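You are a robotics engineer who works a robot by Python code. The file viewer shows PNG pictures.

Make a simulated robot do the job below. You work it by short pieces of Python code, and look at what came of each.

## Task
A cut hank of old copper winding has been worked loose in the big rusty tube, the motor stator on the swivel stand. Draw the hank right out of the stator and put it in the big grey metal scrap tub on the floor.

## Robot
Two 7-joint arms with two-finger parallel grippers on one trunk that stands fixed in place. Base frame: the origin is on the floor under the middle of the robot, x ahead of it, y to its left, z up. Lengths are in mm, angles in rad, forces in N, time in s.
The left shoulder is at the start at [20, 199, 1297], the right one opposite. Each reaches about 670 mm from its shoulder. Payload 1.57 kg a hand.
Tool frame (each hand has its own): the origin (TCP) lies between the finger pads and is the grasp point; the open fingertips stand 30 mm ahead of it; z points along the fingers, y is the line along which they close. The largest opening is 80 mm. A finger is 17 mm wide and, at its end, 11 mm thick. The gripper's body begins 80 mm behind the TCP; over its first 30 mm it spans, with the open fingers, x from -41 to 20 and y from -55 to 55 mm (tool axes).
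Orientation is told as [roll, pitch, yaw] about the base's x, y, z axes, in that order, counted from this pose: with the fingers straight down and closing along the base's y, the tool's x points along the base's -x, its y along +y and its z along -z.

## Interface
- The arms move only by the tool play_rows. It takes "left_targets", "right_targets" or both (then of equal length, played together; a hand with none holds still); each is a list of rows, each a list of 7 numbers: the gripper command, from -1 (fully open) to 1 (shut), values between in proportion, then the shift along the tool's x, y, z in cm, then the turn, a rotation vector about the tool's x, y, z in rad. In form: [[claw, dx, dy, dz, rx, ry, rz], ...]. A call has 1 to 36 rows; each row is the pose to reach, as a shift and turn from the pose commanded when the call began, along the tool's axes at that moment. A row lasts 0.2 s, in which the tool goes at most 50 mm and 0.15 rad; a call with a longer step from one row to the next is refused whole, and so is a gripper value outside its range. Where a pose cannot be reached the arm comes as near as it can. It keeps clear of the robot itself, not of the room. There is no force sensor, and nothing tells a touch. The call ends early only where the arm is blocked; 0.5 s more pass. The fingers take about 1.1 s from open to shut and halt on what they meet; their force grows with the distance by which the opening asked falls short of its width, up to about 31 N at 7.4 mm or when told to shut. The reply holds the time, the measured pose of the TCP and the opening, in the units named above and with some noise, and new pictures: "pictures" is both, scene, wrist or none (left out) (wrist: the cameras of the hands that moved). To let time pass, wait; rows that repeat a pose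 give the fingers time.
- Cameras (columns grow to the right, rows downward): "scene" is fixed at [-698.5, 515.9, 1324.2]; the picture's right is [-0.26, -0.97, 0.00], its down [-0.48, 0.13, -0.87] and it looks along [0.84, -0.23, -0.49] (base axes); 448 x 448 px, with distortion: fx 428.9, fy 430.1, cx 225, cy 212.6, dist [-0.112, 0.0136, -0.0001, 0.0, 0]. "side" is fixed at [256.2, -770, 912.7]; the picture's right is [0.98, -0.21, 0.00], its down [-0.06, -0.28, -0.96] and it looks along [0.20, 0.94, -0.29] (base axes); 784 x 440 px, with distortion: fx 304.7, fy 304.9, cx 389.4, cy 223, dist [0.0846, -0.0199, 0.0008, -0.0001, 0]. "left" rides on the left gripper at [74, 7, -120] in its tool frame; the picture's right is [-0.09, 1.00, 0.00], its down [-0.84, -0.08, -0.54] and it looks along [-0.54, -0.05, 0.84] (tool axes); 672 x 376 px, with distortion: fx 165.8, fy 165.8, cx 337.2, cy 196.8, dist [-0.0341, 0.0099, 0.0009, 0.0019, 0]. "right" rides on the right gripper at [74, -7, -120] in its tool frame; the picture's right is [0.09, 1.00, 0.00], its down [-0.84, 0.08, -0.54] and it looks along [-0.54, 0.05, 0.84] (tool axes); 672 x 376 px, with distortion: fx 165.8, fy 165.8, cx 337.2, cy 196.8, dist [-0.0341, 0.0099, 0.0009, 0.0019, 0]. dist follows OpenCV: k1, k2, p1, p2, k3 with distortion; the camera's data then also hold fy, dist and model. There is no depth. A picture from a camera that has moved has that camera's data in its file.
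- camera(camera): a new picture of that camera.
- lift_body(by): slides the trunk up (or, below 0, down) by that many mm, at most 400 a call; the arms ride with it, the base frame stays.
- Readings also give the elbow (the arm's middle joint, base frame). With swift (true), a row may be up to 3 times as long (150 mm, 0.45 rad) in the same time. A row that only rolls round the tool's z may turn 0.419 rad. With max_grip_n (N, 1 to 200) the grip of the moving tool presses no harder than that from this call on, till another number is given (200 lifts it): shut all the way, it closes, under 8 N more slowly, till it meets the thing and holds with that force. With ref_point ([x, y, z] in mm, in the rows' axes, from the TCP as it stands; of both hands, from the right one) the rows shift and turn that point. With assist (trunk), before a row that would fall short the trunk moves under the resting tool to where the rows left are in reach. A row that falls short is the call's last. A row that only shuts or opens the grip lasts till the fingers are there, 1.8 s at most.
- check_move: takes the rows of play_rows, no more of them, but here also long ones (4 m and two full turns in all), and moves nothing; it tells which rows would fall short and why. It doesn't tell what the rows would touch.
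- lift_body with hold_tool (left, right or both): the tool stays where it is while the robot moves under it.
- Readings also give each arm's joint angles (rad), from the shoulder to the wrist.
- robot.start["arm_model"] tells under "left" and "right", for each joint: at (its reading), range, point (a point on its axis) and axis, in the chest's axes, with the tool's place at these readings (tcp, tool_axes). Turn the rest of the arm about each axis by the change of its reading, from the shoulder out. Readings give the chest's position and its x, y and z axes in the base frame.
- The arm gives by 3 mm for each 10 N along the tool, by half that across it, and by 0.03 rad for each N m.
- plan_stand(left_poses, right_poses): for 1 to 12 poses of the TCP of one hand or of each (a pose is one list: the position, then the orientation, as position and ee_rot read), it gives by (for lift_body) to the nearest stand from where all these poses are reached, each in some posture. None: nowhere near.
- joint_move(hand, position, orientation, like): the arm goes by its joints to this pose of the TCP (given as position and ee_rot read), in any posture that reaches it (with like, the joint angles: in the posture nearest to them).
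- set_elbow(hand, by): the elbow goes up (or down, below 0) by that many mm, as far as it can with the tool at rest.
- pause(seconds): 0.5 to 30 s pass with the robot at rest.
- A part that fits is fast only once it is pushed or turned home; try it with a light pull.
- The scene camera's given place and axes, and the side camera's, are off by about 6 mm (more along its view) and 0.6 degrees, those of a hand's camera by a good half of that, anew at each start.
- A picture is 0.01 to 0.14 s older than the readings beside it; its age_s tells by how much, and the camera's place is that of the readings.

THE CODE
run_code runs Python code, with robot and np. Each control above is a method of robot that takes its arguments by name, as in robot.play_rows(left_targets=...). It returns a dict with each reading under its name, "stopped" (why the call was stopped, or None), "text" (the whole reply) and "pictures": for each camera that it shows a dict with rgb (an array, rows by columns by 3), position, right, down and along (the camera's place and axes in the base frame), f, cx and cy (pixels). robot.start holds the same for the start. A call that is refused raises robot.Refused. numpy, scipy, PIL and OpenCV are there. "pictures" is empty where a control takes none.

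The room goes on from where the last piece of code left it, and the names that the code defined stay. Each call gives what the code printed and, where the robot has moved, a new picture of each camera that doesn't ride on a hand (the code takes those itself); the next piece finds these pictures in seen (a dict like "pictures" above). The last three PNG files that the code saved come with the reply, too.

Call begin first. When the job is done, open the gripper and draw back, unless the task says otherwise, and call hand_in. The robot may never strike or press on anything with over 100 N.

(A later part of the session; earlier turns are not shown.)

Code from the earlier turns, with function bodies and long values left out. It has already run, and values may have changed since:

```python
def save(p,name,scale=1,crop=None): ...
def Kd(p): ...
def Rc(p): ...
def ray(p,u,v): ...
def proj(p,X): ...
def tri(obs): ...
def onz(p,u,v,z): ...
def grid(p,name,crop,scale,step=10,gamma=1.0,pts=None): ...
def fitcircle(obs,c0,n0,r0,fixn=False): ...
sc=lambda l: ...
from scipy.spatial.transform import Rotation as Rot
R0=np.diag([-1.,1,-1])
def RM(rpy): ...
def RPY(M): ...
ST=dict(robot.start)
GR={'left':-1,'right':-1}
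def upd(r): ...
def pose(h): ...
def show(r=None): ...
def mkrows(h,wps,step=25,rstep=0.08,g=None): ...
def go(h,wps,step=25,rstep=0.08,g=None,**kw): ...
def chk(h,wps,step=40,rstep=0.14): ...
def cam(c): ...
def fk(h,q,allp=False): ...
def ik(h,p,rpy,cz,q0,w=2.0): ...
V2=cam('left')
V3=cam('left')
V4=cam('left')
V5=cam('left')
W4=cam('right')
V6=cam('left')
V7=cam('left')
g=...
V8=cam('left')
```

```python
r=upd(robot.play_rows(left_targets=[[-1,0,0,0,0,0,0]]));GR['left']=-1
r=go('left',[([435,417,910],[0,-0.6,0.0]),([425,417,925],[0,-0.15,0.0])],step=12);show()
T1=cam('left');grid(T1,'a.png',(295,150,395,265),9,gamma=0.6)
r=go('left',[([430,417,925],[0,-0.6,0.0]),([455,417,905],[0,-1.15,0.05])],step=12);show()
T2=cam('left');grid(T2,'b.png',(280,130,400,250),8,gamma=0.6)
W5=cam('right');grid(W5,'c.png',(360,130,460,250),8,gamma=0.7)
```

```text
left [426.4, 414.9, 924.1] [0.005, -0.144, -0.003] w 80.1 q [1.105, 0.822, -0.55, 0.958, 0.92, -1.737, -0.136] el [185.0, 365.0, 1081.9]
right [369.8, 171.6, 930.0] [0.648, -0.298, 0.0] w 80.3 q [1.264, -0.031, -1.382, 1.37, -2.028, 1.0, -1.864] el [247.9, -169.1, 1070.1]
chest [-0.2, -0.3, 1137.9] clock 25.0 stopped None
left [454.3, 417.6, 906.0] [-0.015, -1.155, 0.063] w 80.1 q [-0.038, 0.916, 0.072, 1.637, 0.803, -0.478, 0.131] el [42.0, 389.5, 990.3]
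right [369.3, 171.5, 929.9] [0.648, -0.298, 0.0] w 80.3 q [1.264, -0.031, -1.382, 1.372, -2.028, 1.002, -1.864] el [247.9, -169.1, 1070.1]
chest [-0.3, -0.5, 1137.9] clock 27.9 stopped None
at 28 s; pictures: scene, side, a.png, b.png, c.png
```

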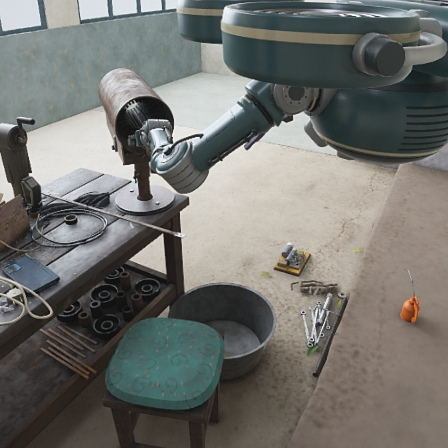

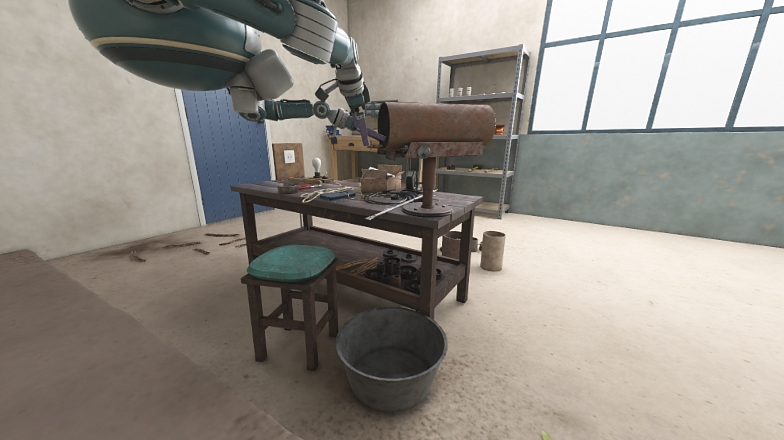

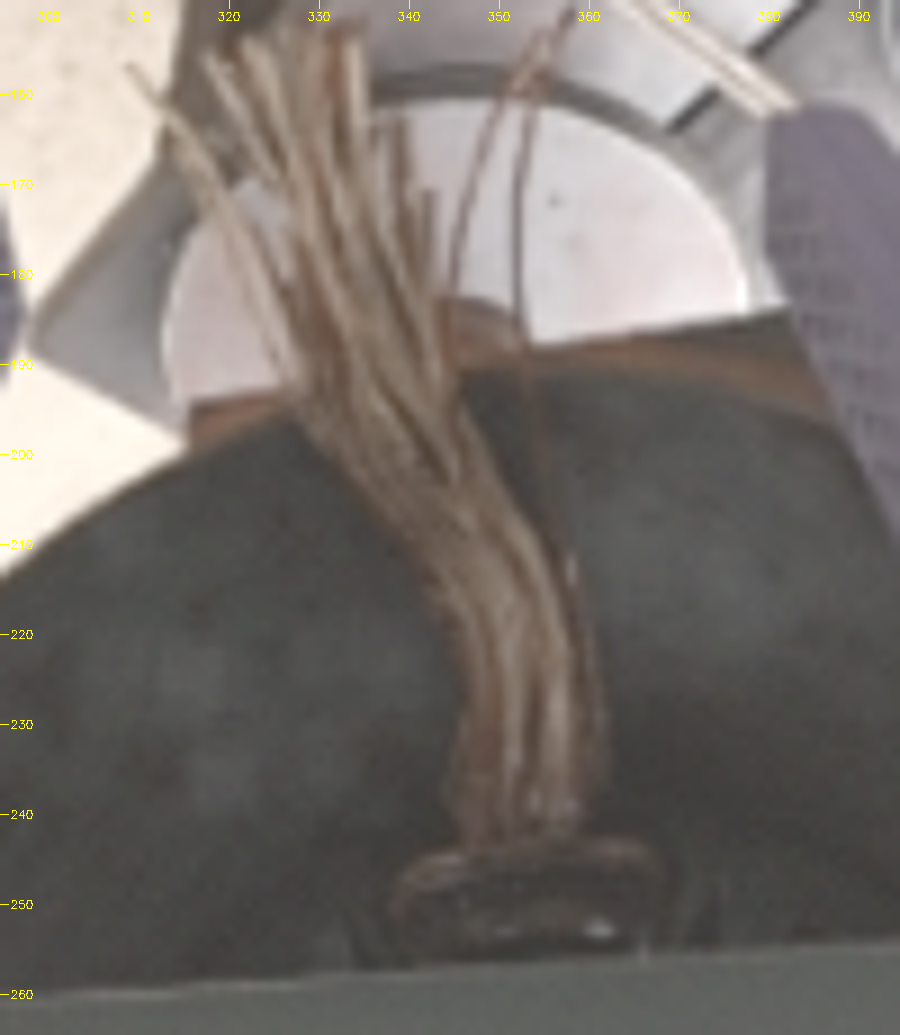

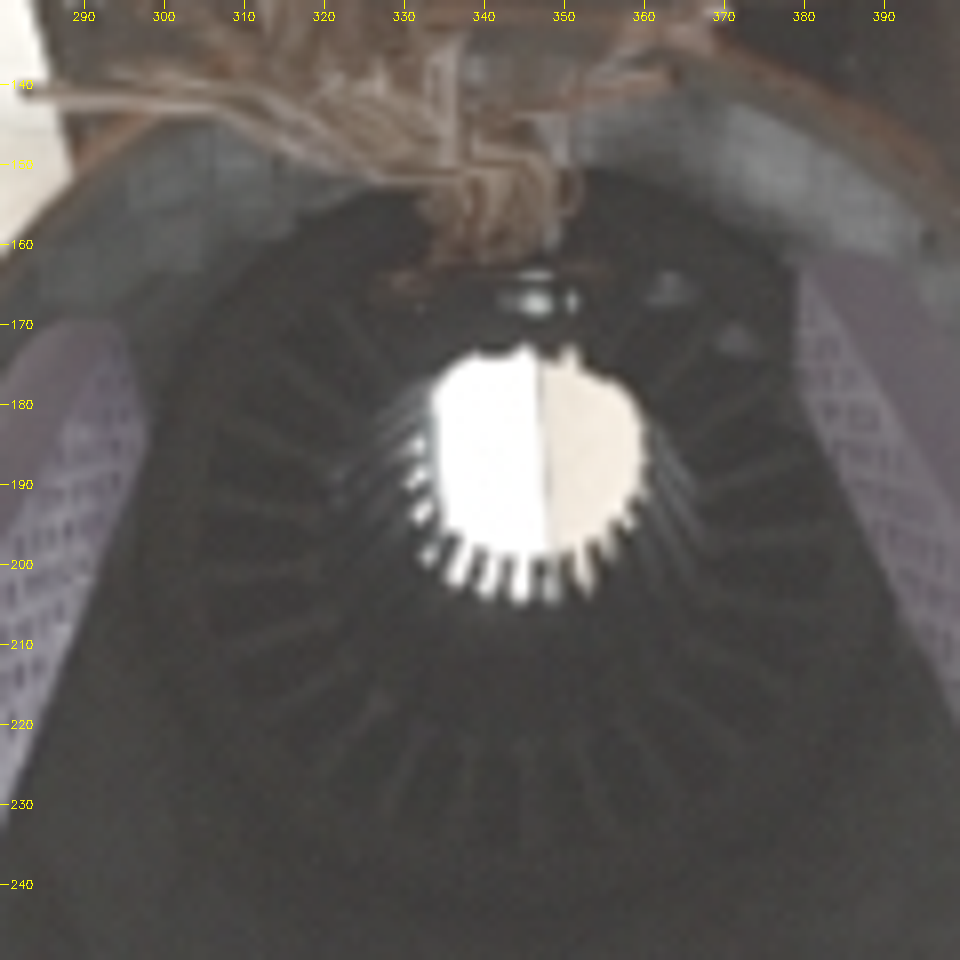

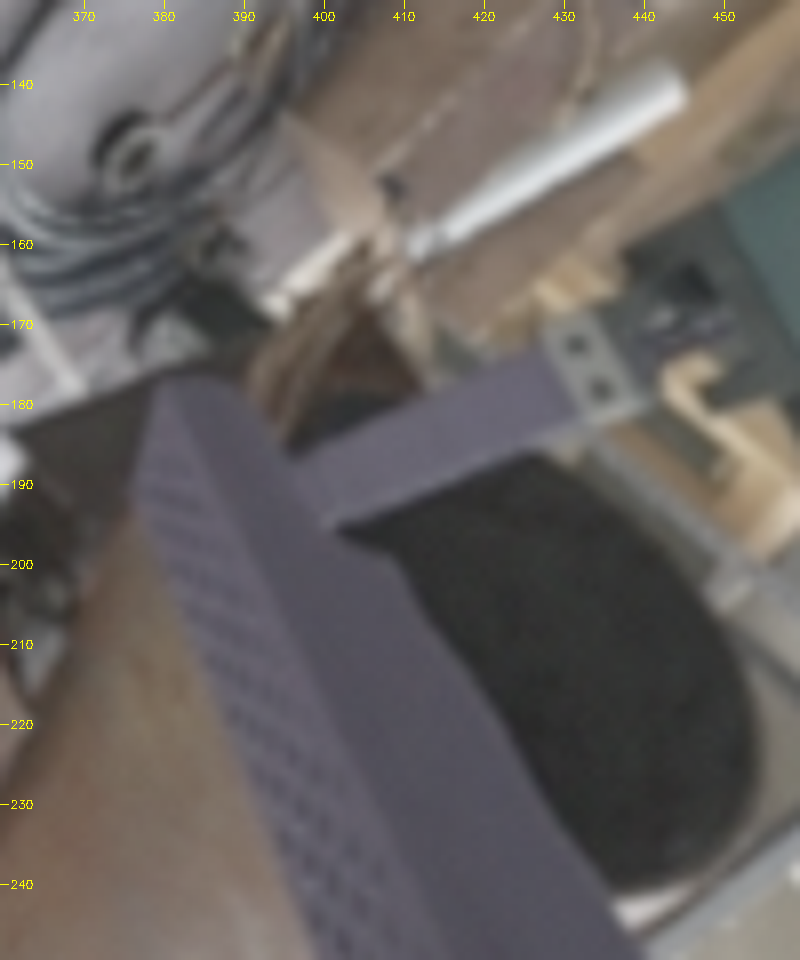

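```python
np.set_printoptions(precision=1,suppress=True)
print('strand tip',tri([(T1,308.5,156.5),(T2,282,141),(V8,285.5,176.5)]))
print('far end',tri([(T1,353,242),(T2,340,160),(V8,353,229)]))
print('bend top',tri([(T1,353,217),(T2,343,149),(V8,354,213)]))
print('stub',tri([(T1,365,245),(T2,353,163),(V8,368,231.5)]))
for a,b in [((327.5,190),(352.5,187)),((332,200),(354,198)),((340,210),(357.5,209)),((344,218),(360,218)),((346,228),(361.5,228)),((344.5,238),(362,237))]:
    A,B=onz(T1,*a,866),onz(T1,*b,866);print(A,B,np.linalg.norm(A-B))
inner=[(T1,[(296,212.5),(315,201),(325,197),(348,191),(360,190.5),(375,192.5),(387,198)]),
(T2,[(281,162),(290,152.5),(300,144.5),(368,138),(380,143.5),(390,151),(399,160)]),
(V8,[(300,207),(312,199),(350,191),(360,191),(375,193)]),
(V4,[(298,209.5),(316,199),(355,194),(370,196),(390,204)]),
(V3,[(305,185),(322,176.5),(352,171.5),(365,173),(378,178.5)]),
(V2,[(287.5,230),(292,205),(316,178),(328,172.5),(355,169),(378,177),(403,238),(296,259)])]
np.set_printoptions(precision=2,suppress=True)
(c,n,r_),e=fitcircle(inner,[487,418,934],[-0.997,-0.078,0],83,fixn=True);print(c,r_,c[2]-r_,e)
```

```text
strand tip (array([416.9, 384.9, 867.2]), [1.4, 1.6, 1.3])
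far end (array([580.2, 426.5, 871.4]), [0.6, 1.5, 1.9])
bend top (array([527.6, 429.4, 861.7]), [0.7, 1.6, 2.2])
stub (array([582.9, 447.5, 877. ]), [1.0, 1.2, 2.1])
[466.  398.1 866. ] [464.6 430.5 866. ] 32.39064935409151
[483.9 401.9 866. ] [483.7 431.8 866. ] 29.963565813666925
[504.5 411.  866. ] [505.4 436.2 866. ] 25.178847127898234
[522.4 415.6 866. ] [525.2 439.7 866. ] 24.2666926867365
[546.7 417.1 866. ] [549.7 442.  866. ] 25.029514739416676
[573.7 412.9 866. ] [574.5 442.9 866. ] 29.964863423483465
[484.01 417.81 934.25] 83.67067512601774 850.5772437261517 [0.9 0.2 0.5 0.3 0.5 0.3 1.6 0.4 0.2 0.6 0.6 0.5 0.3 0.9 0.5 0.2 1.9 1.5
 0.7 1.  0.2 0.5 1.5 1.9 0.1 0.3 0.6 1.2 0.4 0.1 0.3 0.1 0.1 0.5 0.2 0.9
 0.5]
at 28 s; pictures: none, as the robot has not moved
```

```python
Mg=Rot.from_euler('z',0.17).as_matrix()@Rot.from_euler('x',0.07).as_matrix()@Rot.from_euler('y',-1.2).as_matrix()@R0
og=RPY(Mg);print(og)
def corners(h='left',w=None):
    p,M=pose(h);w=ST[h+'_gripper_width'] if w is None else w
    return np.array([p+M@np.array([sx*8.5,sy*w/2,30]) for sx in (1,-1) for sy in (-1,1)])
print(proj(T2,corners()))
off=Mg@np.array([8.5,0,30]);print(off)
C=np.array([524,427.3,856.7]);Pg=C-off;print(Pg)
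GR['left']=1-2*40/80
r=upd(robot.play_rows(left_targets=[[GR['left'],0,0,0,0,0,0]]))
r=go('left',[(Pg+[-20,-4,28],og),(Pg+[0,0,20],og)],step=10,rstep=0.05);show()
r=upd(robot.pause(seconds=0.5))
print(corners())
T3=cam('left');grid(T3,'a.png',(285,125,395,225),9,gamma=0.55,pts=proj(T3,corners()))
```

```text
[ 0.19 -1.19 -0.01]
[[296.92 173.73]
 [377.66 166.81]
 [300.45 188.41]
 [377.02 182.22]]
[ 24.3    5.5  -18.75]
[499.7  421.8  875.45]
left [497.7, 421.5, 897.0] [0.201, -1.19, -0.019] w 40.2 q [0.227, 0.681, 0.002, 1.449, 0.445, -0.518, 0.157] el [88.6, 347.3, 961.3]
right [369.4, 171.7, 929.9] [0.648, -0.298, 0.0] w 80.3 q [1.264, -0.031, -1.382, 1.372, -2.028, 1.002, -1.862] el [247.9, -169.1, 1070.1]
chest [-0.3, -0.3, 1137.9] clock 30.8 stopped None
[[525.66 407.   876.3 ]
 [519.04 446.54 879.26]
 [531.98 406.88 892.08]
 [525.35 446.42 895.04]]
at 31 s; pictures: scene, side, a.png
```

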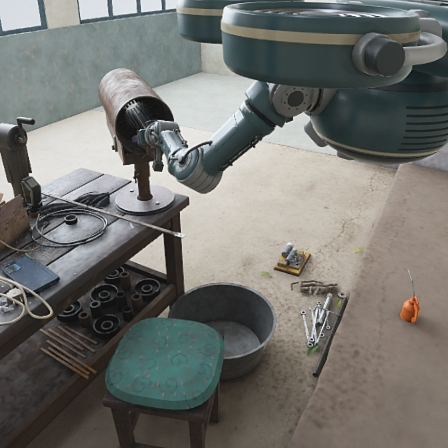

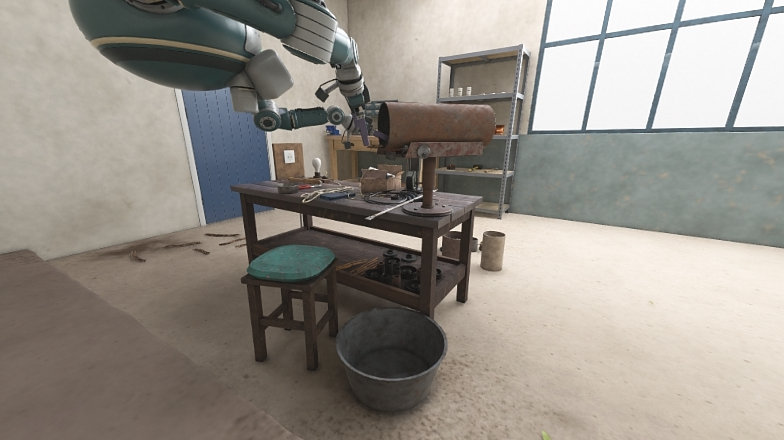

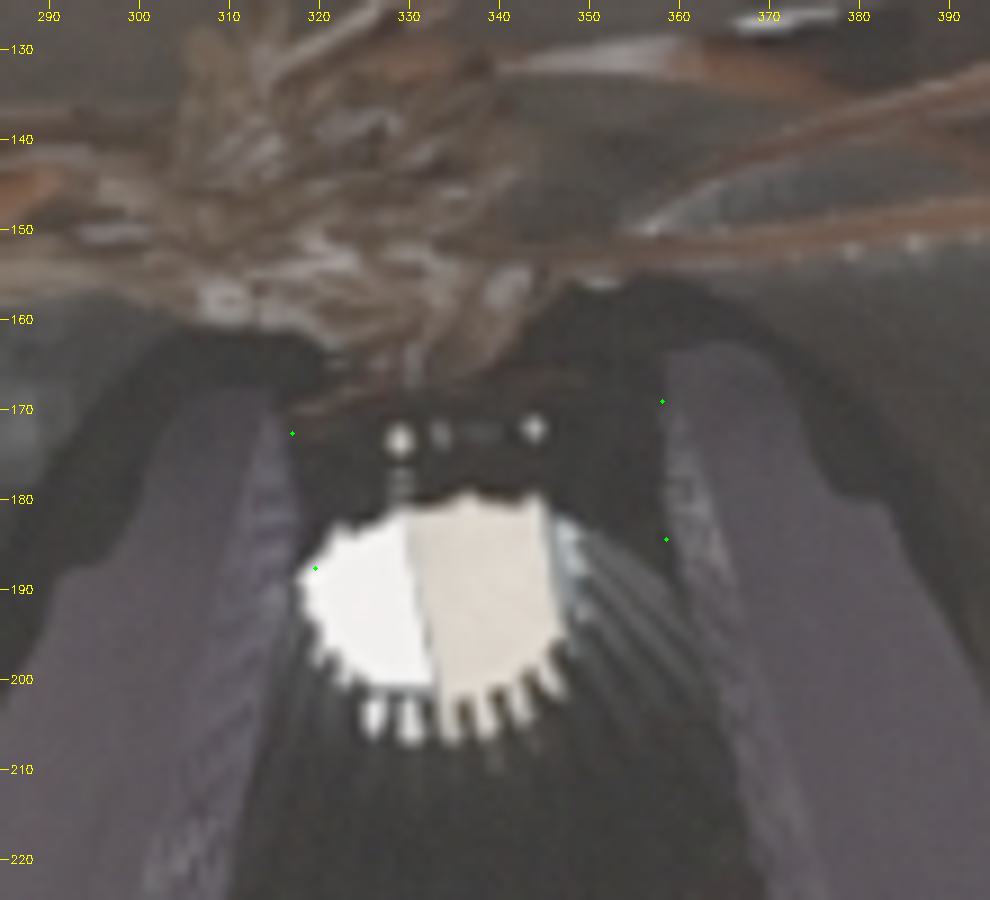

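```python
GR['left']=1-2*35/80
r=upd(robot.play_rows(left_targets=[[GR['left'],0,0,0,0,0,0]]))
r=go('left',[(Pg+[0,-0.5,10],og)],step=4,rstep=0.05)
r=upd(robot.pause(seconds=0.5));show();print(corners())
T4=cam('left');grid(T4,'a.png',(285,135,395,215),9,gamma=0.5)
r=go('left',[(Pg+[0,-0.5,4.5],og)],step=2,rstep=0.05)
r=upd(robot.pause(seconds=0.5));show();print(corners())
T5=cam('left');grid(T5,'b.png',(285,135,395,215),9,gamma=0.5)
```

```text
left [501.8, 421.6, 883.0] [0.197, -1.19, -0.015] w 34.9 q [0.241, 0.667, -0.019, 1.393, 0.447, -0.471, 0.143] el [91.8, 346.2, 963.2]
right [369.5, 171.7, 930.0] [0.648, -0.298, 0.0] w 80.3 q [1.264, -0.031, -1.382, 1.372, -2.028, 1.002, -1.864] el [247.9, -169.1, 1070.1]
chest [-0.2, -0.3, 1137.9] clock 33.8 stopped None
[[528.95 409.95 862.91]
 [523.12 444.27 865.44]
 [535.27 409.86 878.69]
 [529.44 444.17 881.23]]
left [498.8, 421.0, 881.7] [0.197, -1.201, -0.016] w 34.9 q [0.222, 0.66, -0.01, 1.398, 0.44, -0.452, 0.145] el [85.7, 342.4, 960.3]
right [369.6, 171.8, 930.0] [0.648, -0.298, 0.0] w 80.3 q [1.264, -0.031, -1.382, 1.372, -2.028, 1.0, -1.864] el [247.9, -169.1, 1070.1]
chest [-0.1, -0.2, 1137.9] clock 34.9 stopped None
[[526.16 409.32 861.91]
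 [520.34 443.64 864.38]
 [532.3  409.22 877.76]
 [526.48 443.54 880.23]]
at 35 s; pictures: scene, side, a.png, b.png
```

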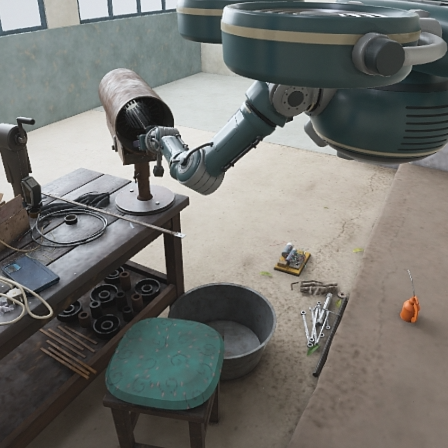

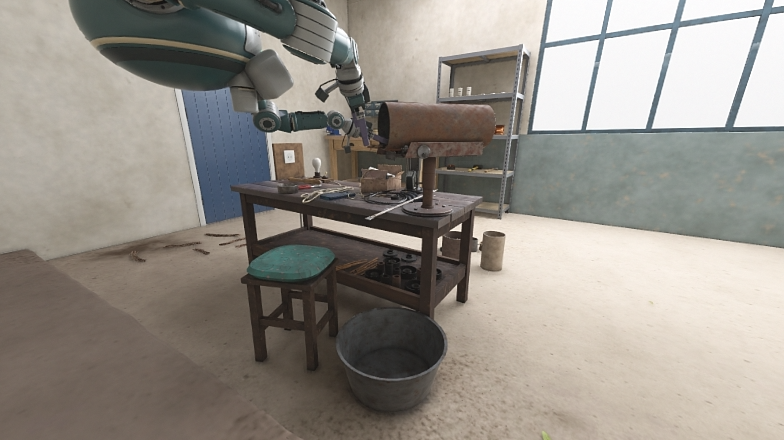

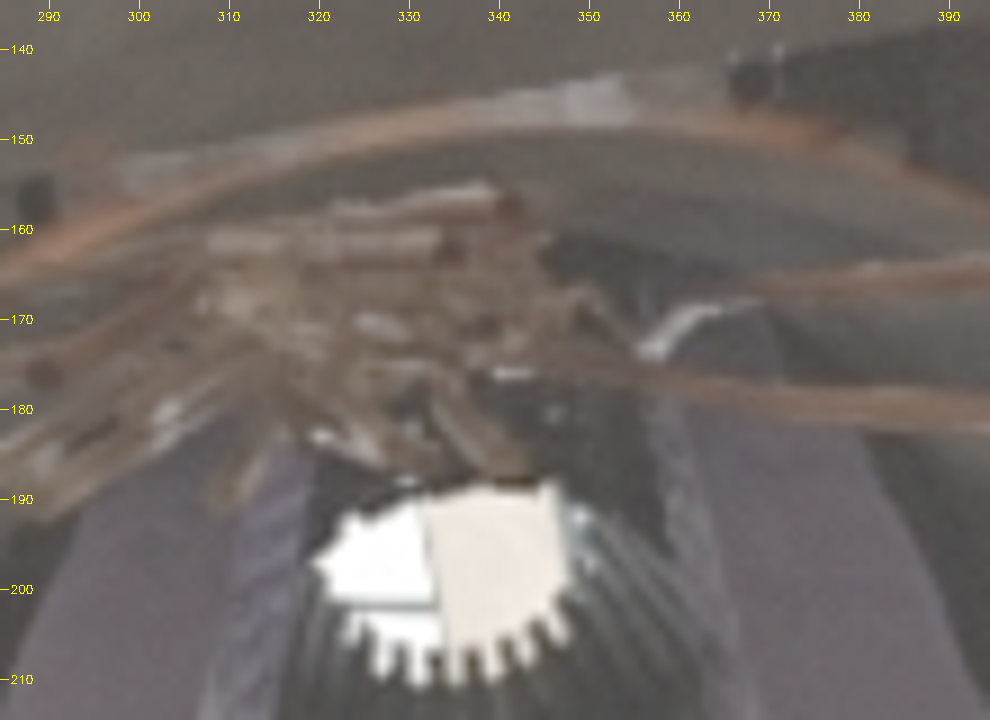

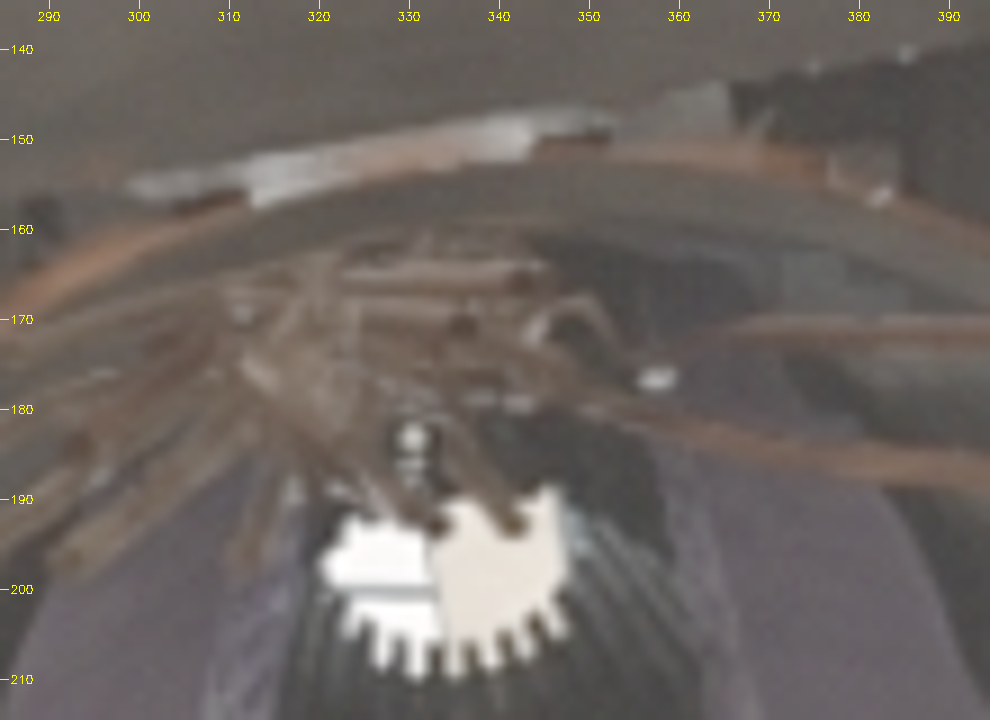

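```python
GR['left']=1
r=upd(robot.play_rows(left_targets=[[1,0,0,0,0,0,0]]*3))
r=upd(robot.pause(seconds=0.5));show()
T6=cam('left');grid(T6,'a.png',(285,135,395,215),9,gamma=0.5)
def rel(h,d,step=5,**kw):
    p,M=pose(h);d=np.array(d,float);n=max(1,int(np.ceil(np.linalg.norm(d)/step)))
    rows=[[float(GR[h])]+list(map(float,M.T@d*(i/n)/10))+[0,0,0] for i in range(1,n+1)]
    r=upd(robot.play_rows(**{h+'_targets':rows},**kw))
    if r['stopped']: print('STOP',r['text'])
    return r
r=rel('left',[-6,-0.5,16],step=3)
r=upd(robot.pause(seconds=1.0));show()
T7=cam('left');grid(T7,'b.png',(285,135,395,215),9,gamma=0.5)
```

```text
left [499.6, 421.4, 881.1] [0.176, -1.197, 0.004] w 23.8 q [0.225, 0.663, -0.014, 1.393, 0.45, -0.452, 0.145] el [86.0, 344.6, 961.0]
right [369.4, 171.6, 929.9] [0.648, -0.298, 0.0] w 80.3 q [1.264, -0.031, -1.382, 1.372, -2.028, 1.002, -1.864] el [247.9, -169.1, 1070.1]
chest [-0.3, -0.3, 1137.9] clock 36.8 stopped None
left [494.3, 420.0, 895.9] [0.175, -1.196, 0.006] w 23.8 q [0.19, 0.686, 0.023, 1.484, 0.449, -0.518, 0.169] el [81.0, 351.8, 961.5]
right [369.3, 171.5, 929.9] [0.648, -0.298, 0.0] w 80.3 q [1.264, -0.031, -1.382, 1.372, -2.028, 1.002, -1.864] el [247.9, -169.1, 1070.1]
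chest [-0.3, -0.4, 1137.9] clock 39.5 stopped None
at 40 s; pictures: scene, side, a.png, b.png
```

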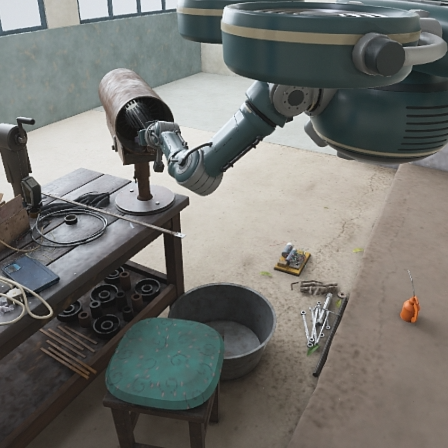

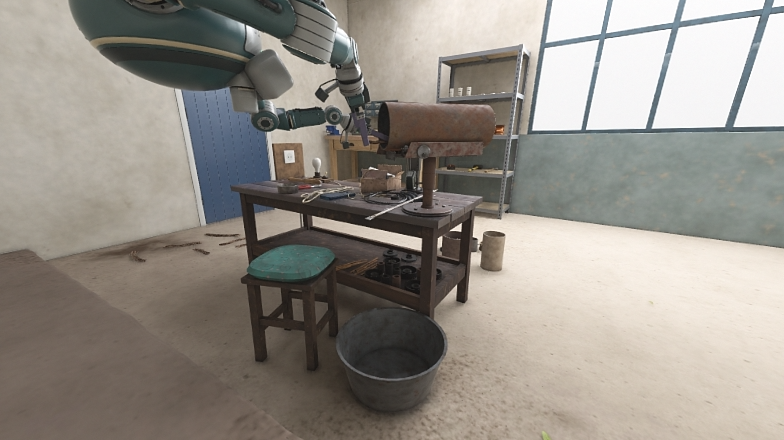

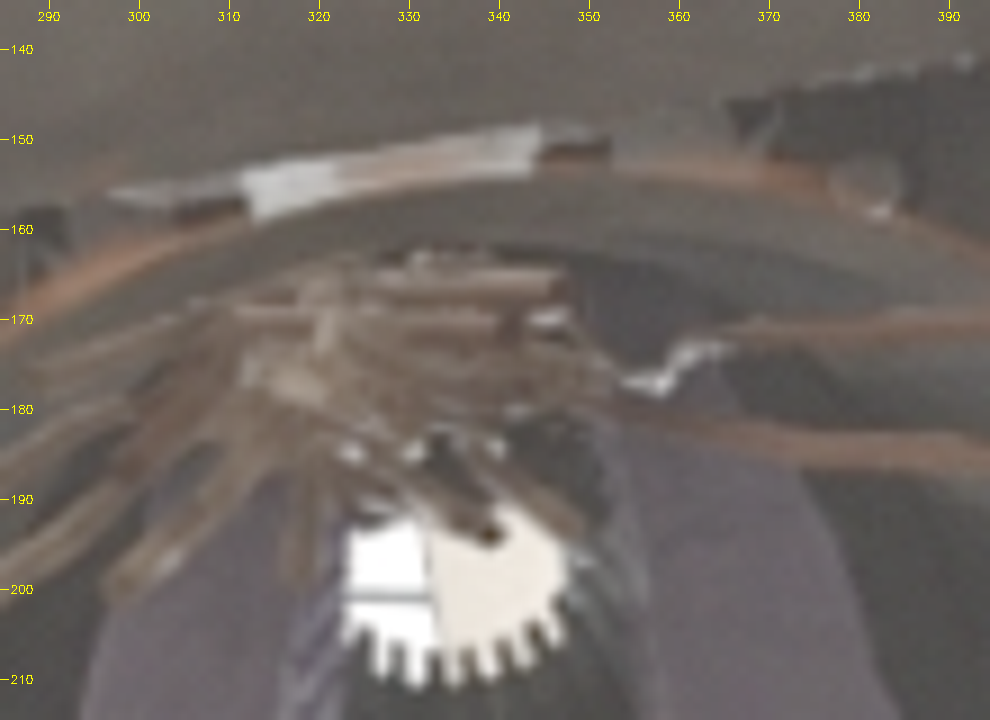

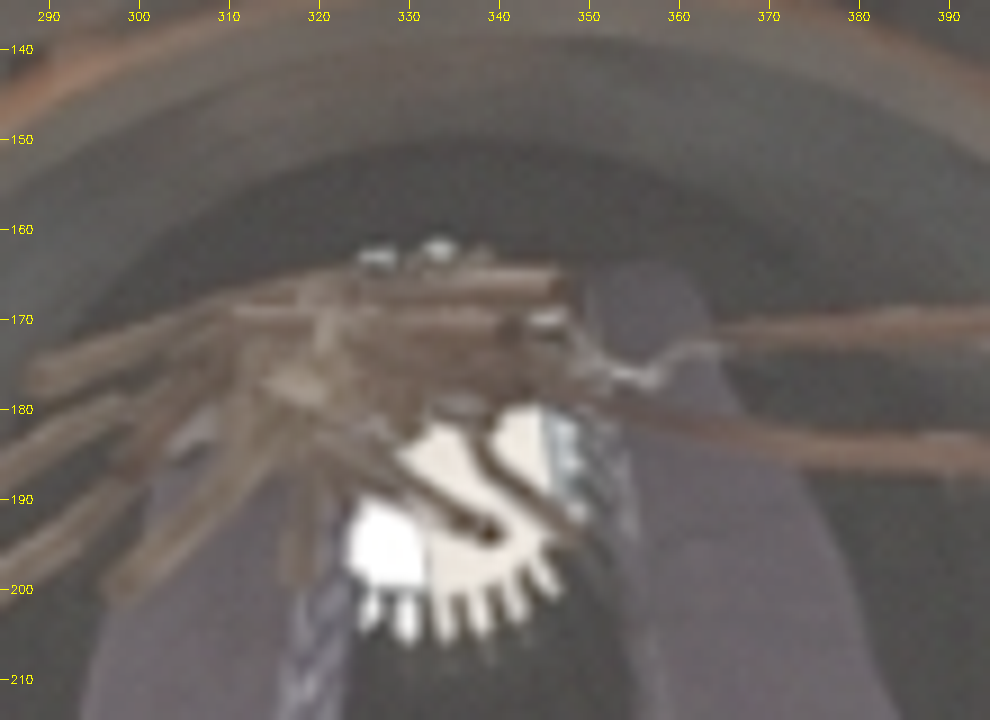

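```python
r=rel('left',[-30,-2.3,10],step=8)
r=rel('left',[-150,-11.7,0],step=12);show()
T8=cam('left');grid(T8,'a.png',(255,115,425,255),6,gamma=0.6)
W6=cam('right');grid(W6,'b.png',(330,70,490,250),5,gamma=0.7)
```

```text
left [311.5, 407.2, 908.3] [0.175, -1.196, 0.005] w 23.8 q [-0.78, 0.576, 0.597, 2.229, 0.483, -0.468, 0.272] el [-99.2, 341.2, 982.7]
right [369.8, 170.6, 929.4] [0.648, -0.298, 0.0] w 80.3 q [1.267, -0.031, -1.379, 1.374, -2.025, 1.005, -1.862] el [250.6, -167.2, 1070.0]
chest [-1.0, -0.6, 1137.1] clock 43.7 stopped None
at 44 s; pictures: scene, side, a.png, b.png
```

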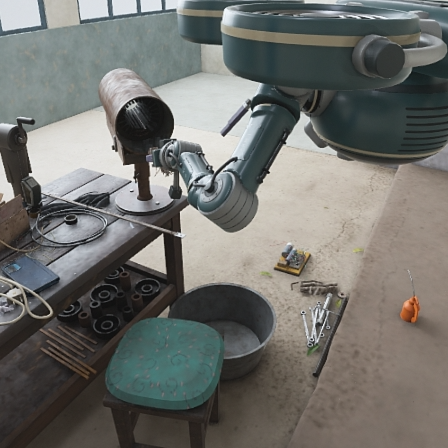

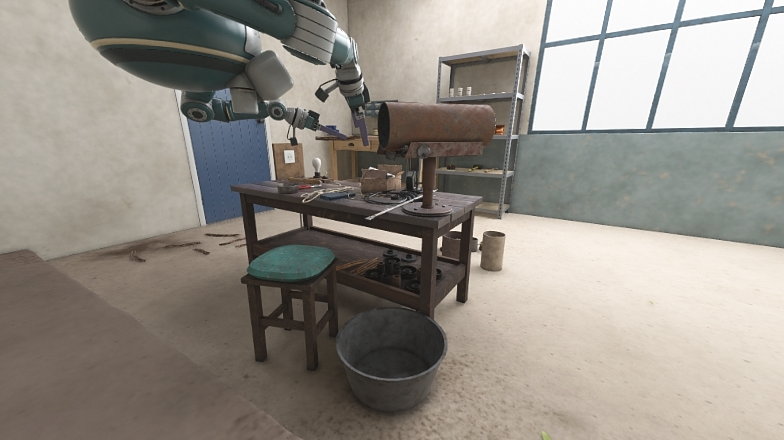

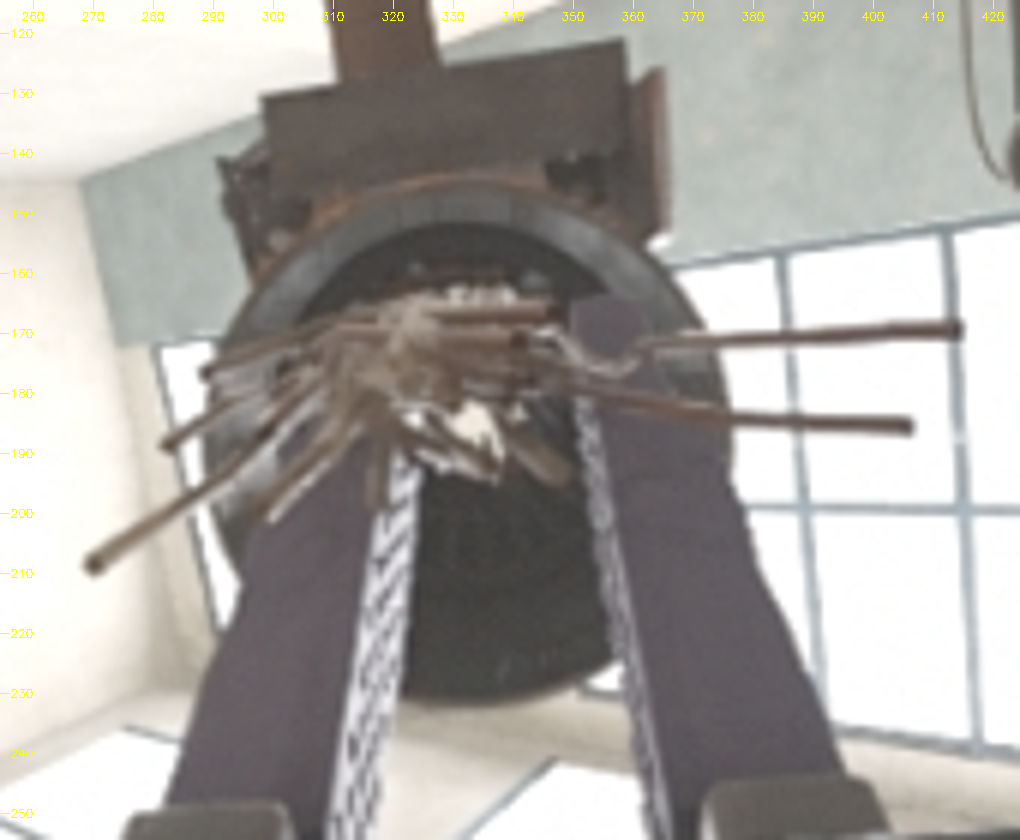

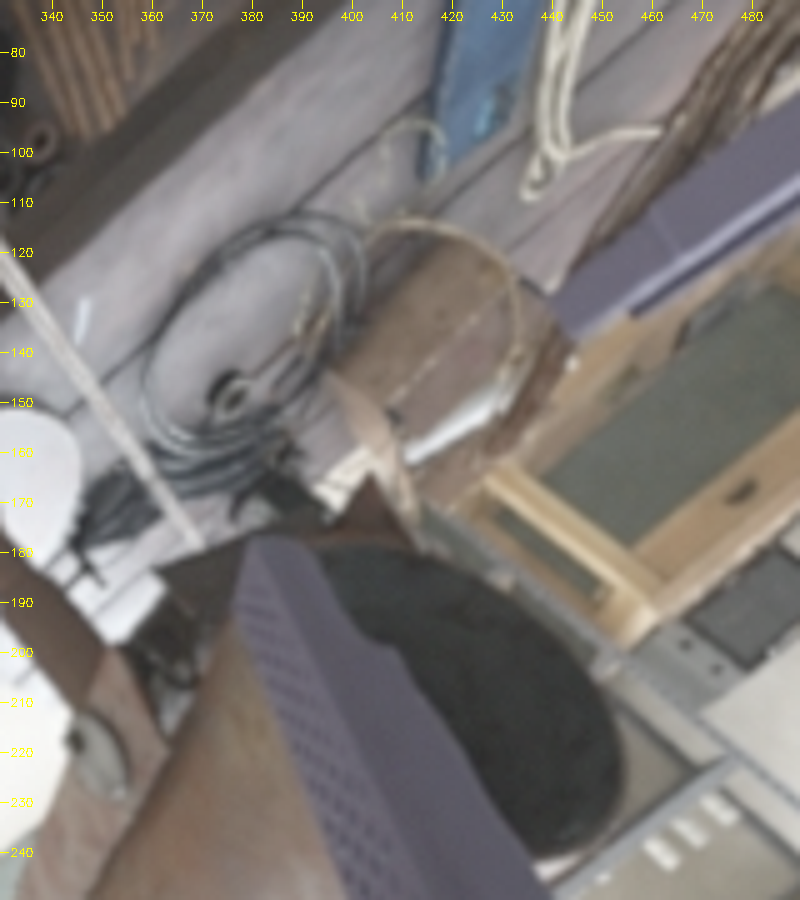

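```python
chk('right',[([380,-50,980],[0.2,-0.5,0]),([420,-230,1020],[0,-0.9,0.0])])
r=go('right',[([380,-50,980],[0.2,-0.5,0]),([420,-230,1020],[0,-0.9,0.0])],step=30);show()
W7=cam('right');grid(W7,'a.png',(0,0,672,376),2,step=50,gamma=0.8)
S2=cam('scene');D2=cam('side')
grid(S2,'b.png',(150,0,448,200),4,step=20,gamma=0.8)
grid(D2,'c.png',(40,0,440,160),3,step=20,gamma=0.8)
```

```text
every row is in reach
left [311.8, 407.7, 907.9] [0.175, -1.196, 0.005] w 23.8 q [-0.78, 0.576, 0.597, 2.227, 0.483, -0.466, 0.272] el [-98.9, 340.7, 984.6]
right [421.8, -230.7, 1019.4] [0.001, -0.903, -0.003] w 80.3 q [1.48, 1.201, -1.401, 2.288, -2.358, 1.257, -1.951] el [128.3, -413.9, 1132.2]
chest [-0.8, -0.5, 1137.1] clock 47.2 stopped None
at 47 s; pictures: scene, side, a.png, b.png, c.png
```

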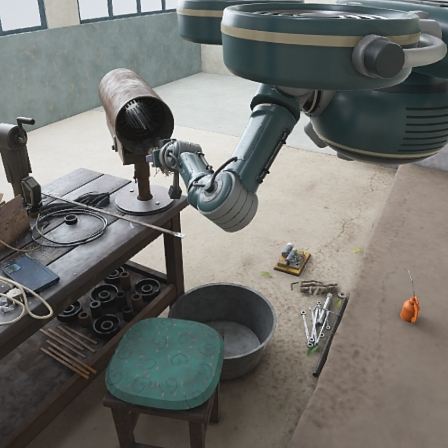

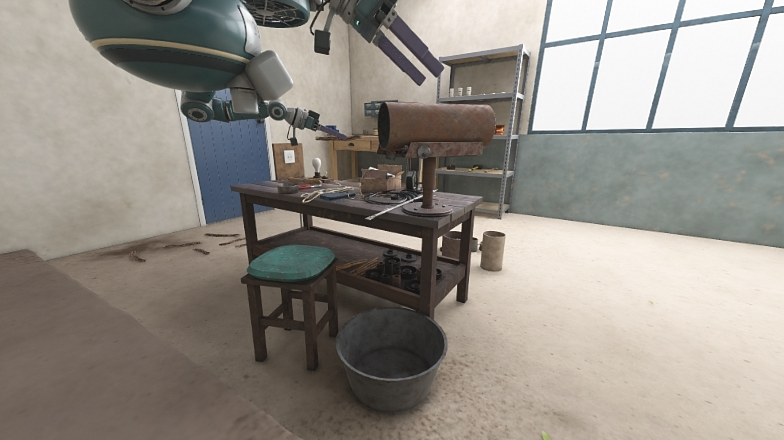

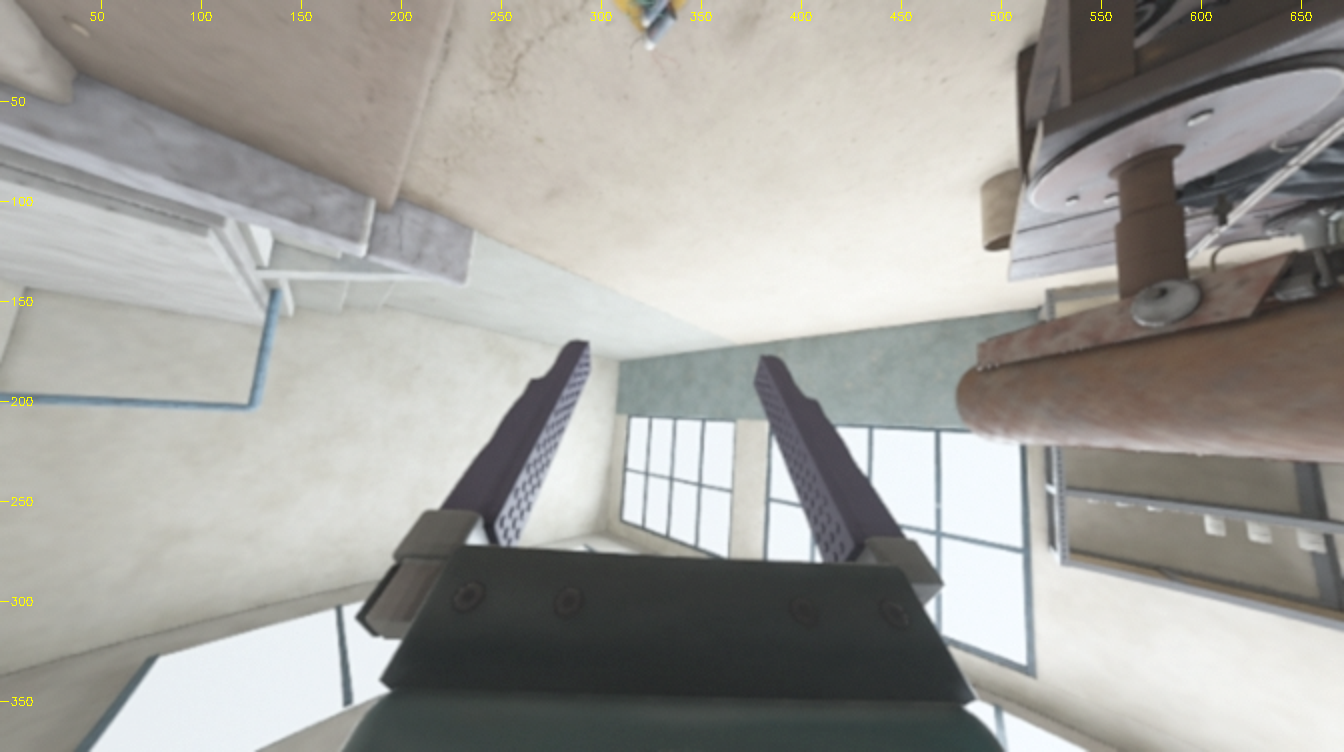

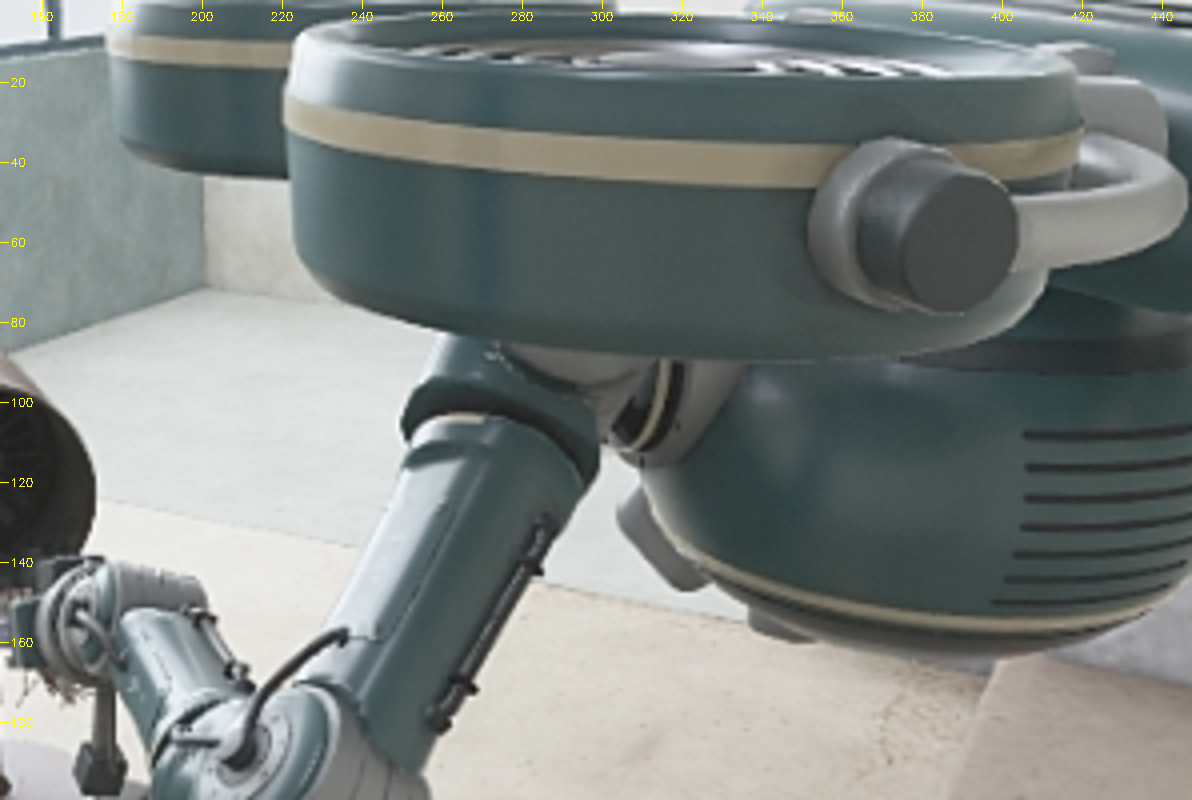

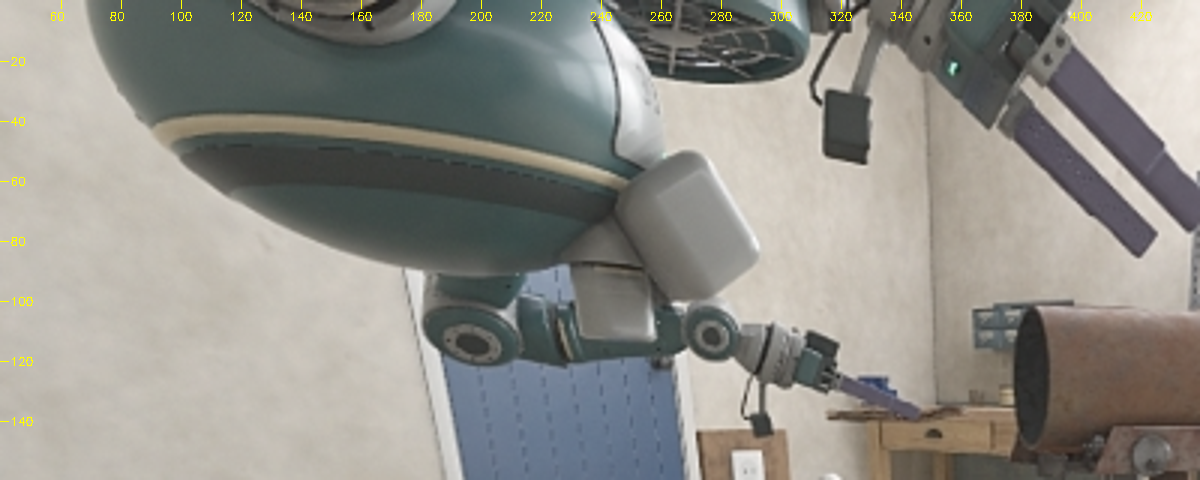

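```python
for y in [200,300,400]:
    o,w=ray(D2,309,10);print('duct front',o+w*(y-o[1])/w[1])
for x in [50,150,250]:
    o,w=ray(S2,177,10);print('duct left',o+w*(x-o[0])/w[0])
o,w=ray(D2,245,113);print('belly',o+w*(0-o[1])/w[1])
wp=[([330,300,880],[0.05,-1.0,0.0]),([400,180,800],[0,-0.7,0]),([430,175,700],[0,-0.55,0])]
chk('left',wp)
r=go('right',[([380,-200,950],[0,-0.1,0.0])],step=30)
r=go('left',wp[:2],step=15,rstep=0.04);show()
T9=cam('left');grid(T9,'a.png',(0,0,672,376),2,step=50,gamma=0.8)
W8=cam('right');grid(W8,'b.png',(0,0,672,376),2,step=50,gamma=0.8)
```

```text
duct front [ 248.37  200.   1207.04]
duct front [ 247.57  300.   1237.38]
duct front [ 246.76  400.   1267.73]
duct left [  50.    393.96 1275.02]
duct left [ 150.    377.67 1268.45]
duct left [ 250.    361.38 1261.88]
belly [ 98.45   0.   946.45]
every row is in reach
left [401.7, 178.4, 797.4] [0.007, -0.703, -0.003] w 23.8 q [0.068, 0.225, -0.267, 1.936, 0.014, -1.271, 0.34] el [60.7, 245.8, 903.4]
right [377.9, -200.3, 951.2] [0.001, -0.097, -0.001] w 80.3 q [1.529, 0.822, -1.415, 1.731, -1.655, 1.637, -2.243] el [202.5, -358.5, 1133.5]
chest [-0.8, -0.7, 1137.1] clock 54.1 stopped None
at 54 s; pictures: scene, side, a.png, b.png
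```

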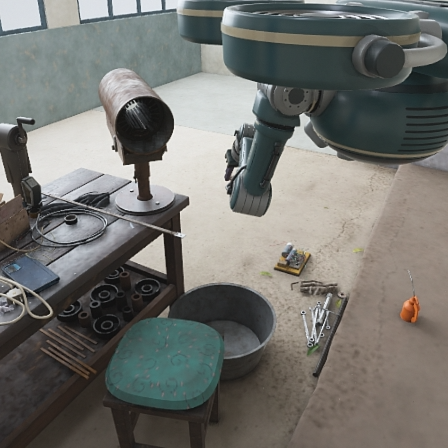

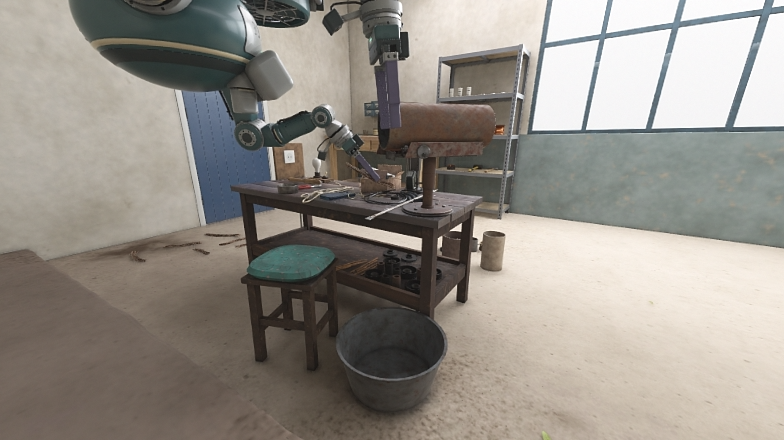

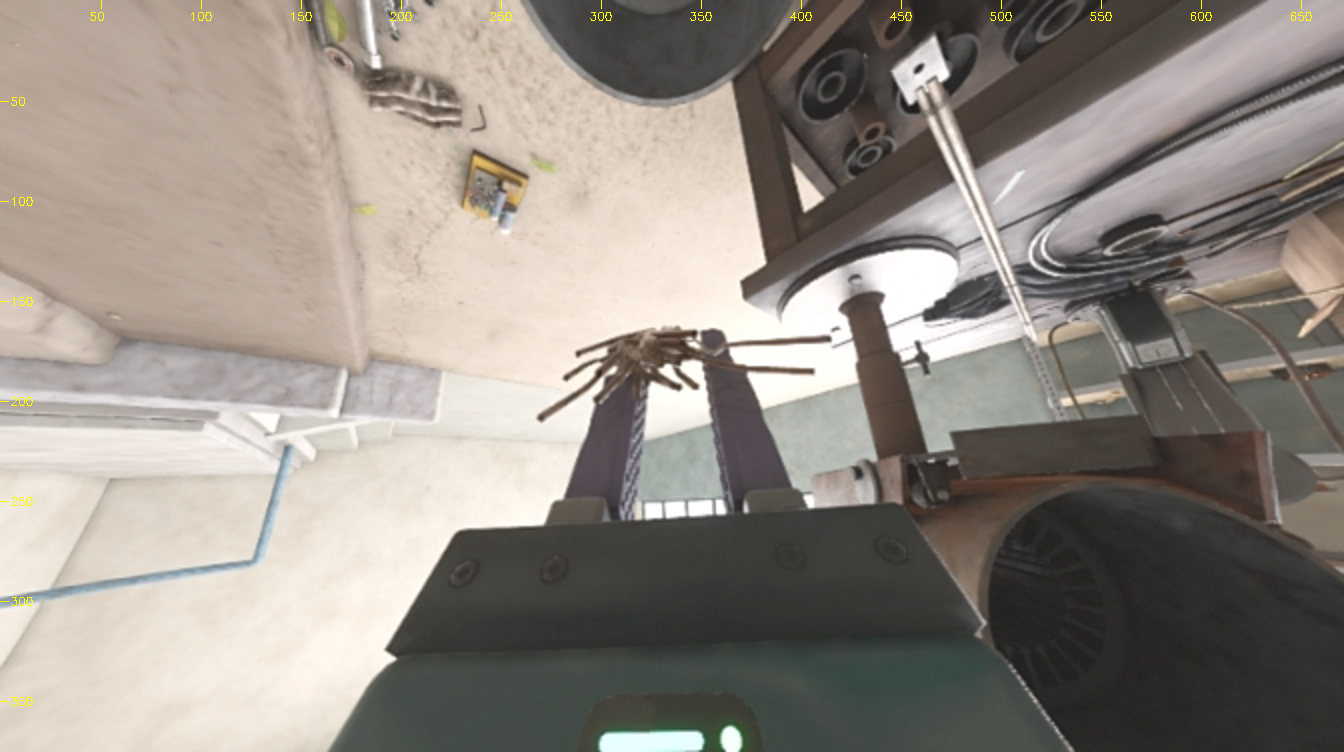

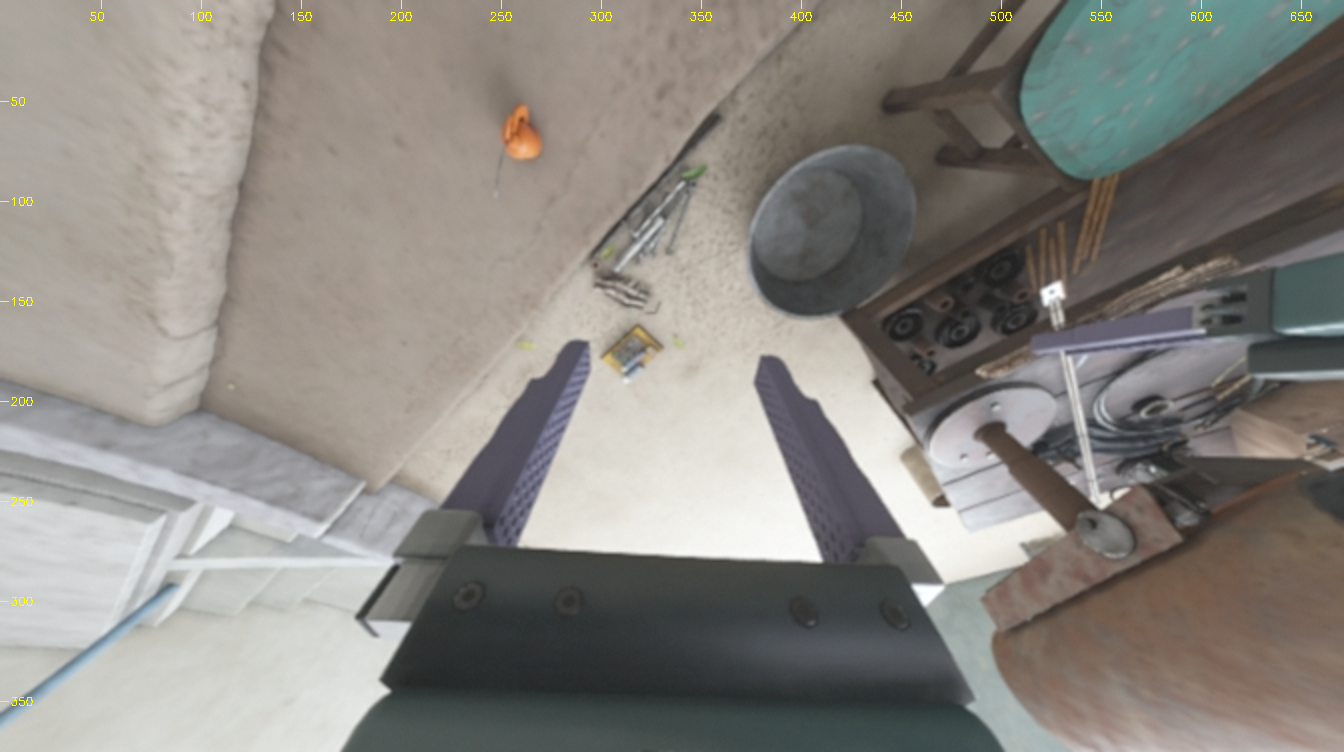

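```python
wp=[([445,172,660],[0,-0.5,0])]
chk('left',wp)
r=go('left',wp,step=15,rstep=0.04);show()
r=upd(robot.lift_body(by=-280));show();print(r['text'])
T10=cam('left');grid(T10,'a.png',(0,0,672,376),2,step=50,gamma=0.8)
W9=cam('right');grid(W9,'b.png',(336,0,672,250),4,step=20,gamma=0.8)
```

```text
every row is in reach
left [444.0, 172.4, 660.3] [0.002, -0.498, -0.004] w 23.8 q [0.424, 0.077, -0.314, 0.908, 0.068, -0.815, 0.271] el [140.3, 210.2, 930.8]
right [377.9, -200.3, 951.2] [0.001, -0.097, -0.001] w 80.3 q [1.529, 0.822, -1.415, 1.731, -1.655, 1.637, -2.243] el [202.5, -358.5, 1133.5]
chest [-0.9, -0.6, 1137.1] clock 56.6 stopped None
left [443.9, 172.7, 380.4] [0.002, -0.498, -0.002] w 23.8 q [0.428, 0.084, -0.328, 0.906, 0.079, -0.815, 0.278] el [142.3, 213.4, 646.8]
right [377.8, -200.0, 672.8] [0.003, -0.097, -0.002] w 80.3 q [1.536, 0.824, -1.422, 1.731, -1.649, 1.634, -2.243] el [201.3, -357.3, 854.0]
chest [0.4, -0.7, 856.8] clock 60.5 stopped None
clock: 60.5
left_position: [443.9, 172.7, 380.4]
left_ee_rot: [0.002, -0.498, -0.002]
left_gripper_width: 23.8
left_joint angles: [0.428, 0.084, -0.328, 0.906, 0.079, -0.815, 0.278]
left_elbow: [142.3, 213.4, 646.8]
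right_position: [377.8, -200.0, 672.8]
right_ee_rot: [0.003, -0.097, -0.002]
right_gripper_width: 80.3
right_joint angles: [1.536, 0.824, -1.422, 1.731, -1.649, 1.634, -2.243]
right_elbow: [201.3, -357.3, 854.0]
trunk travel left (down, up): [-232.0, 1008.0]
chest position: [0.4, -0.7, 856.8]
chest axes: [[1.0, 0.0, -0.0001], [0.0, 1.0, 0.0], [0.0001, 0.0, 1.0]]
at 61 s; pictures: scene, side, a.png, b.png
```

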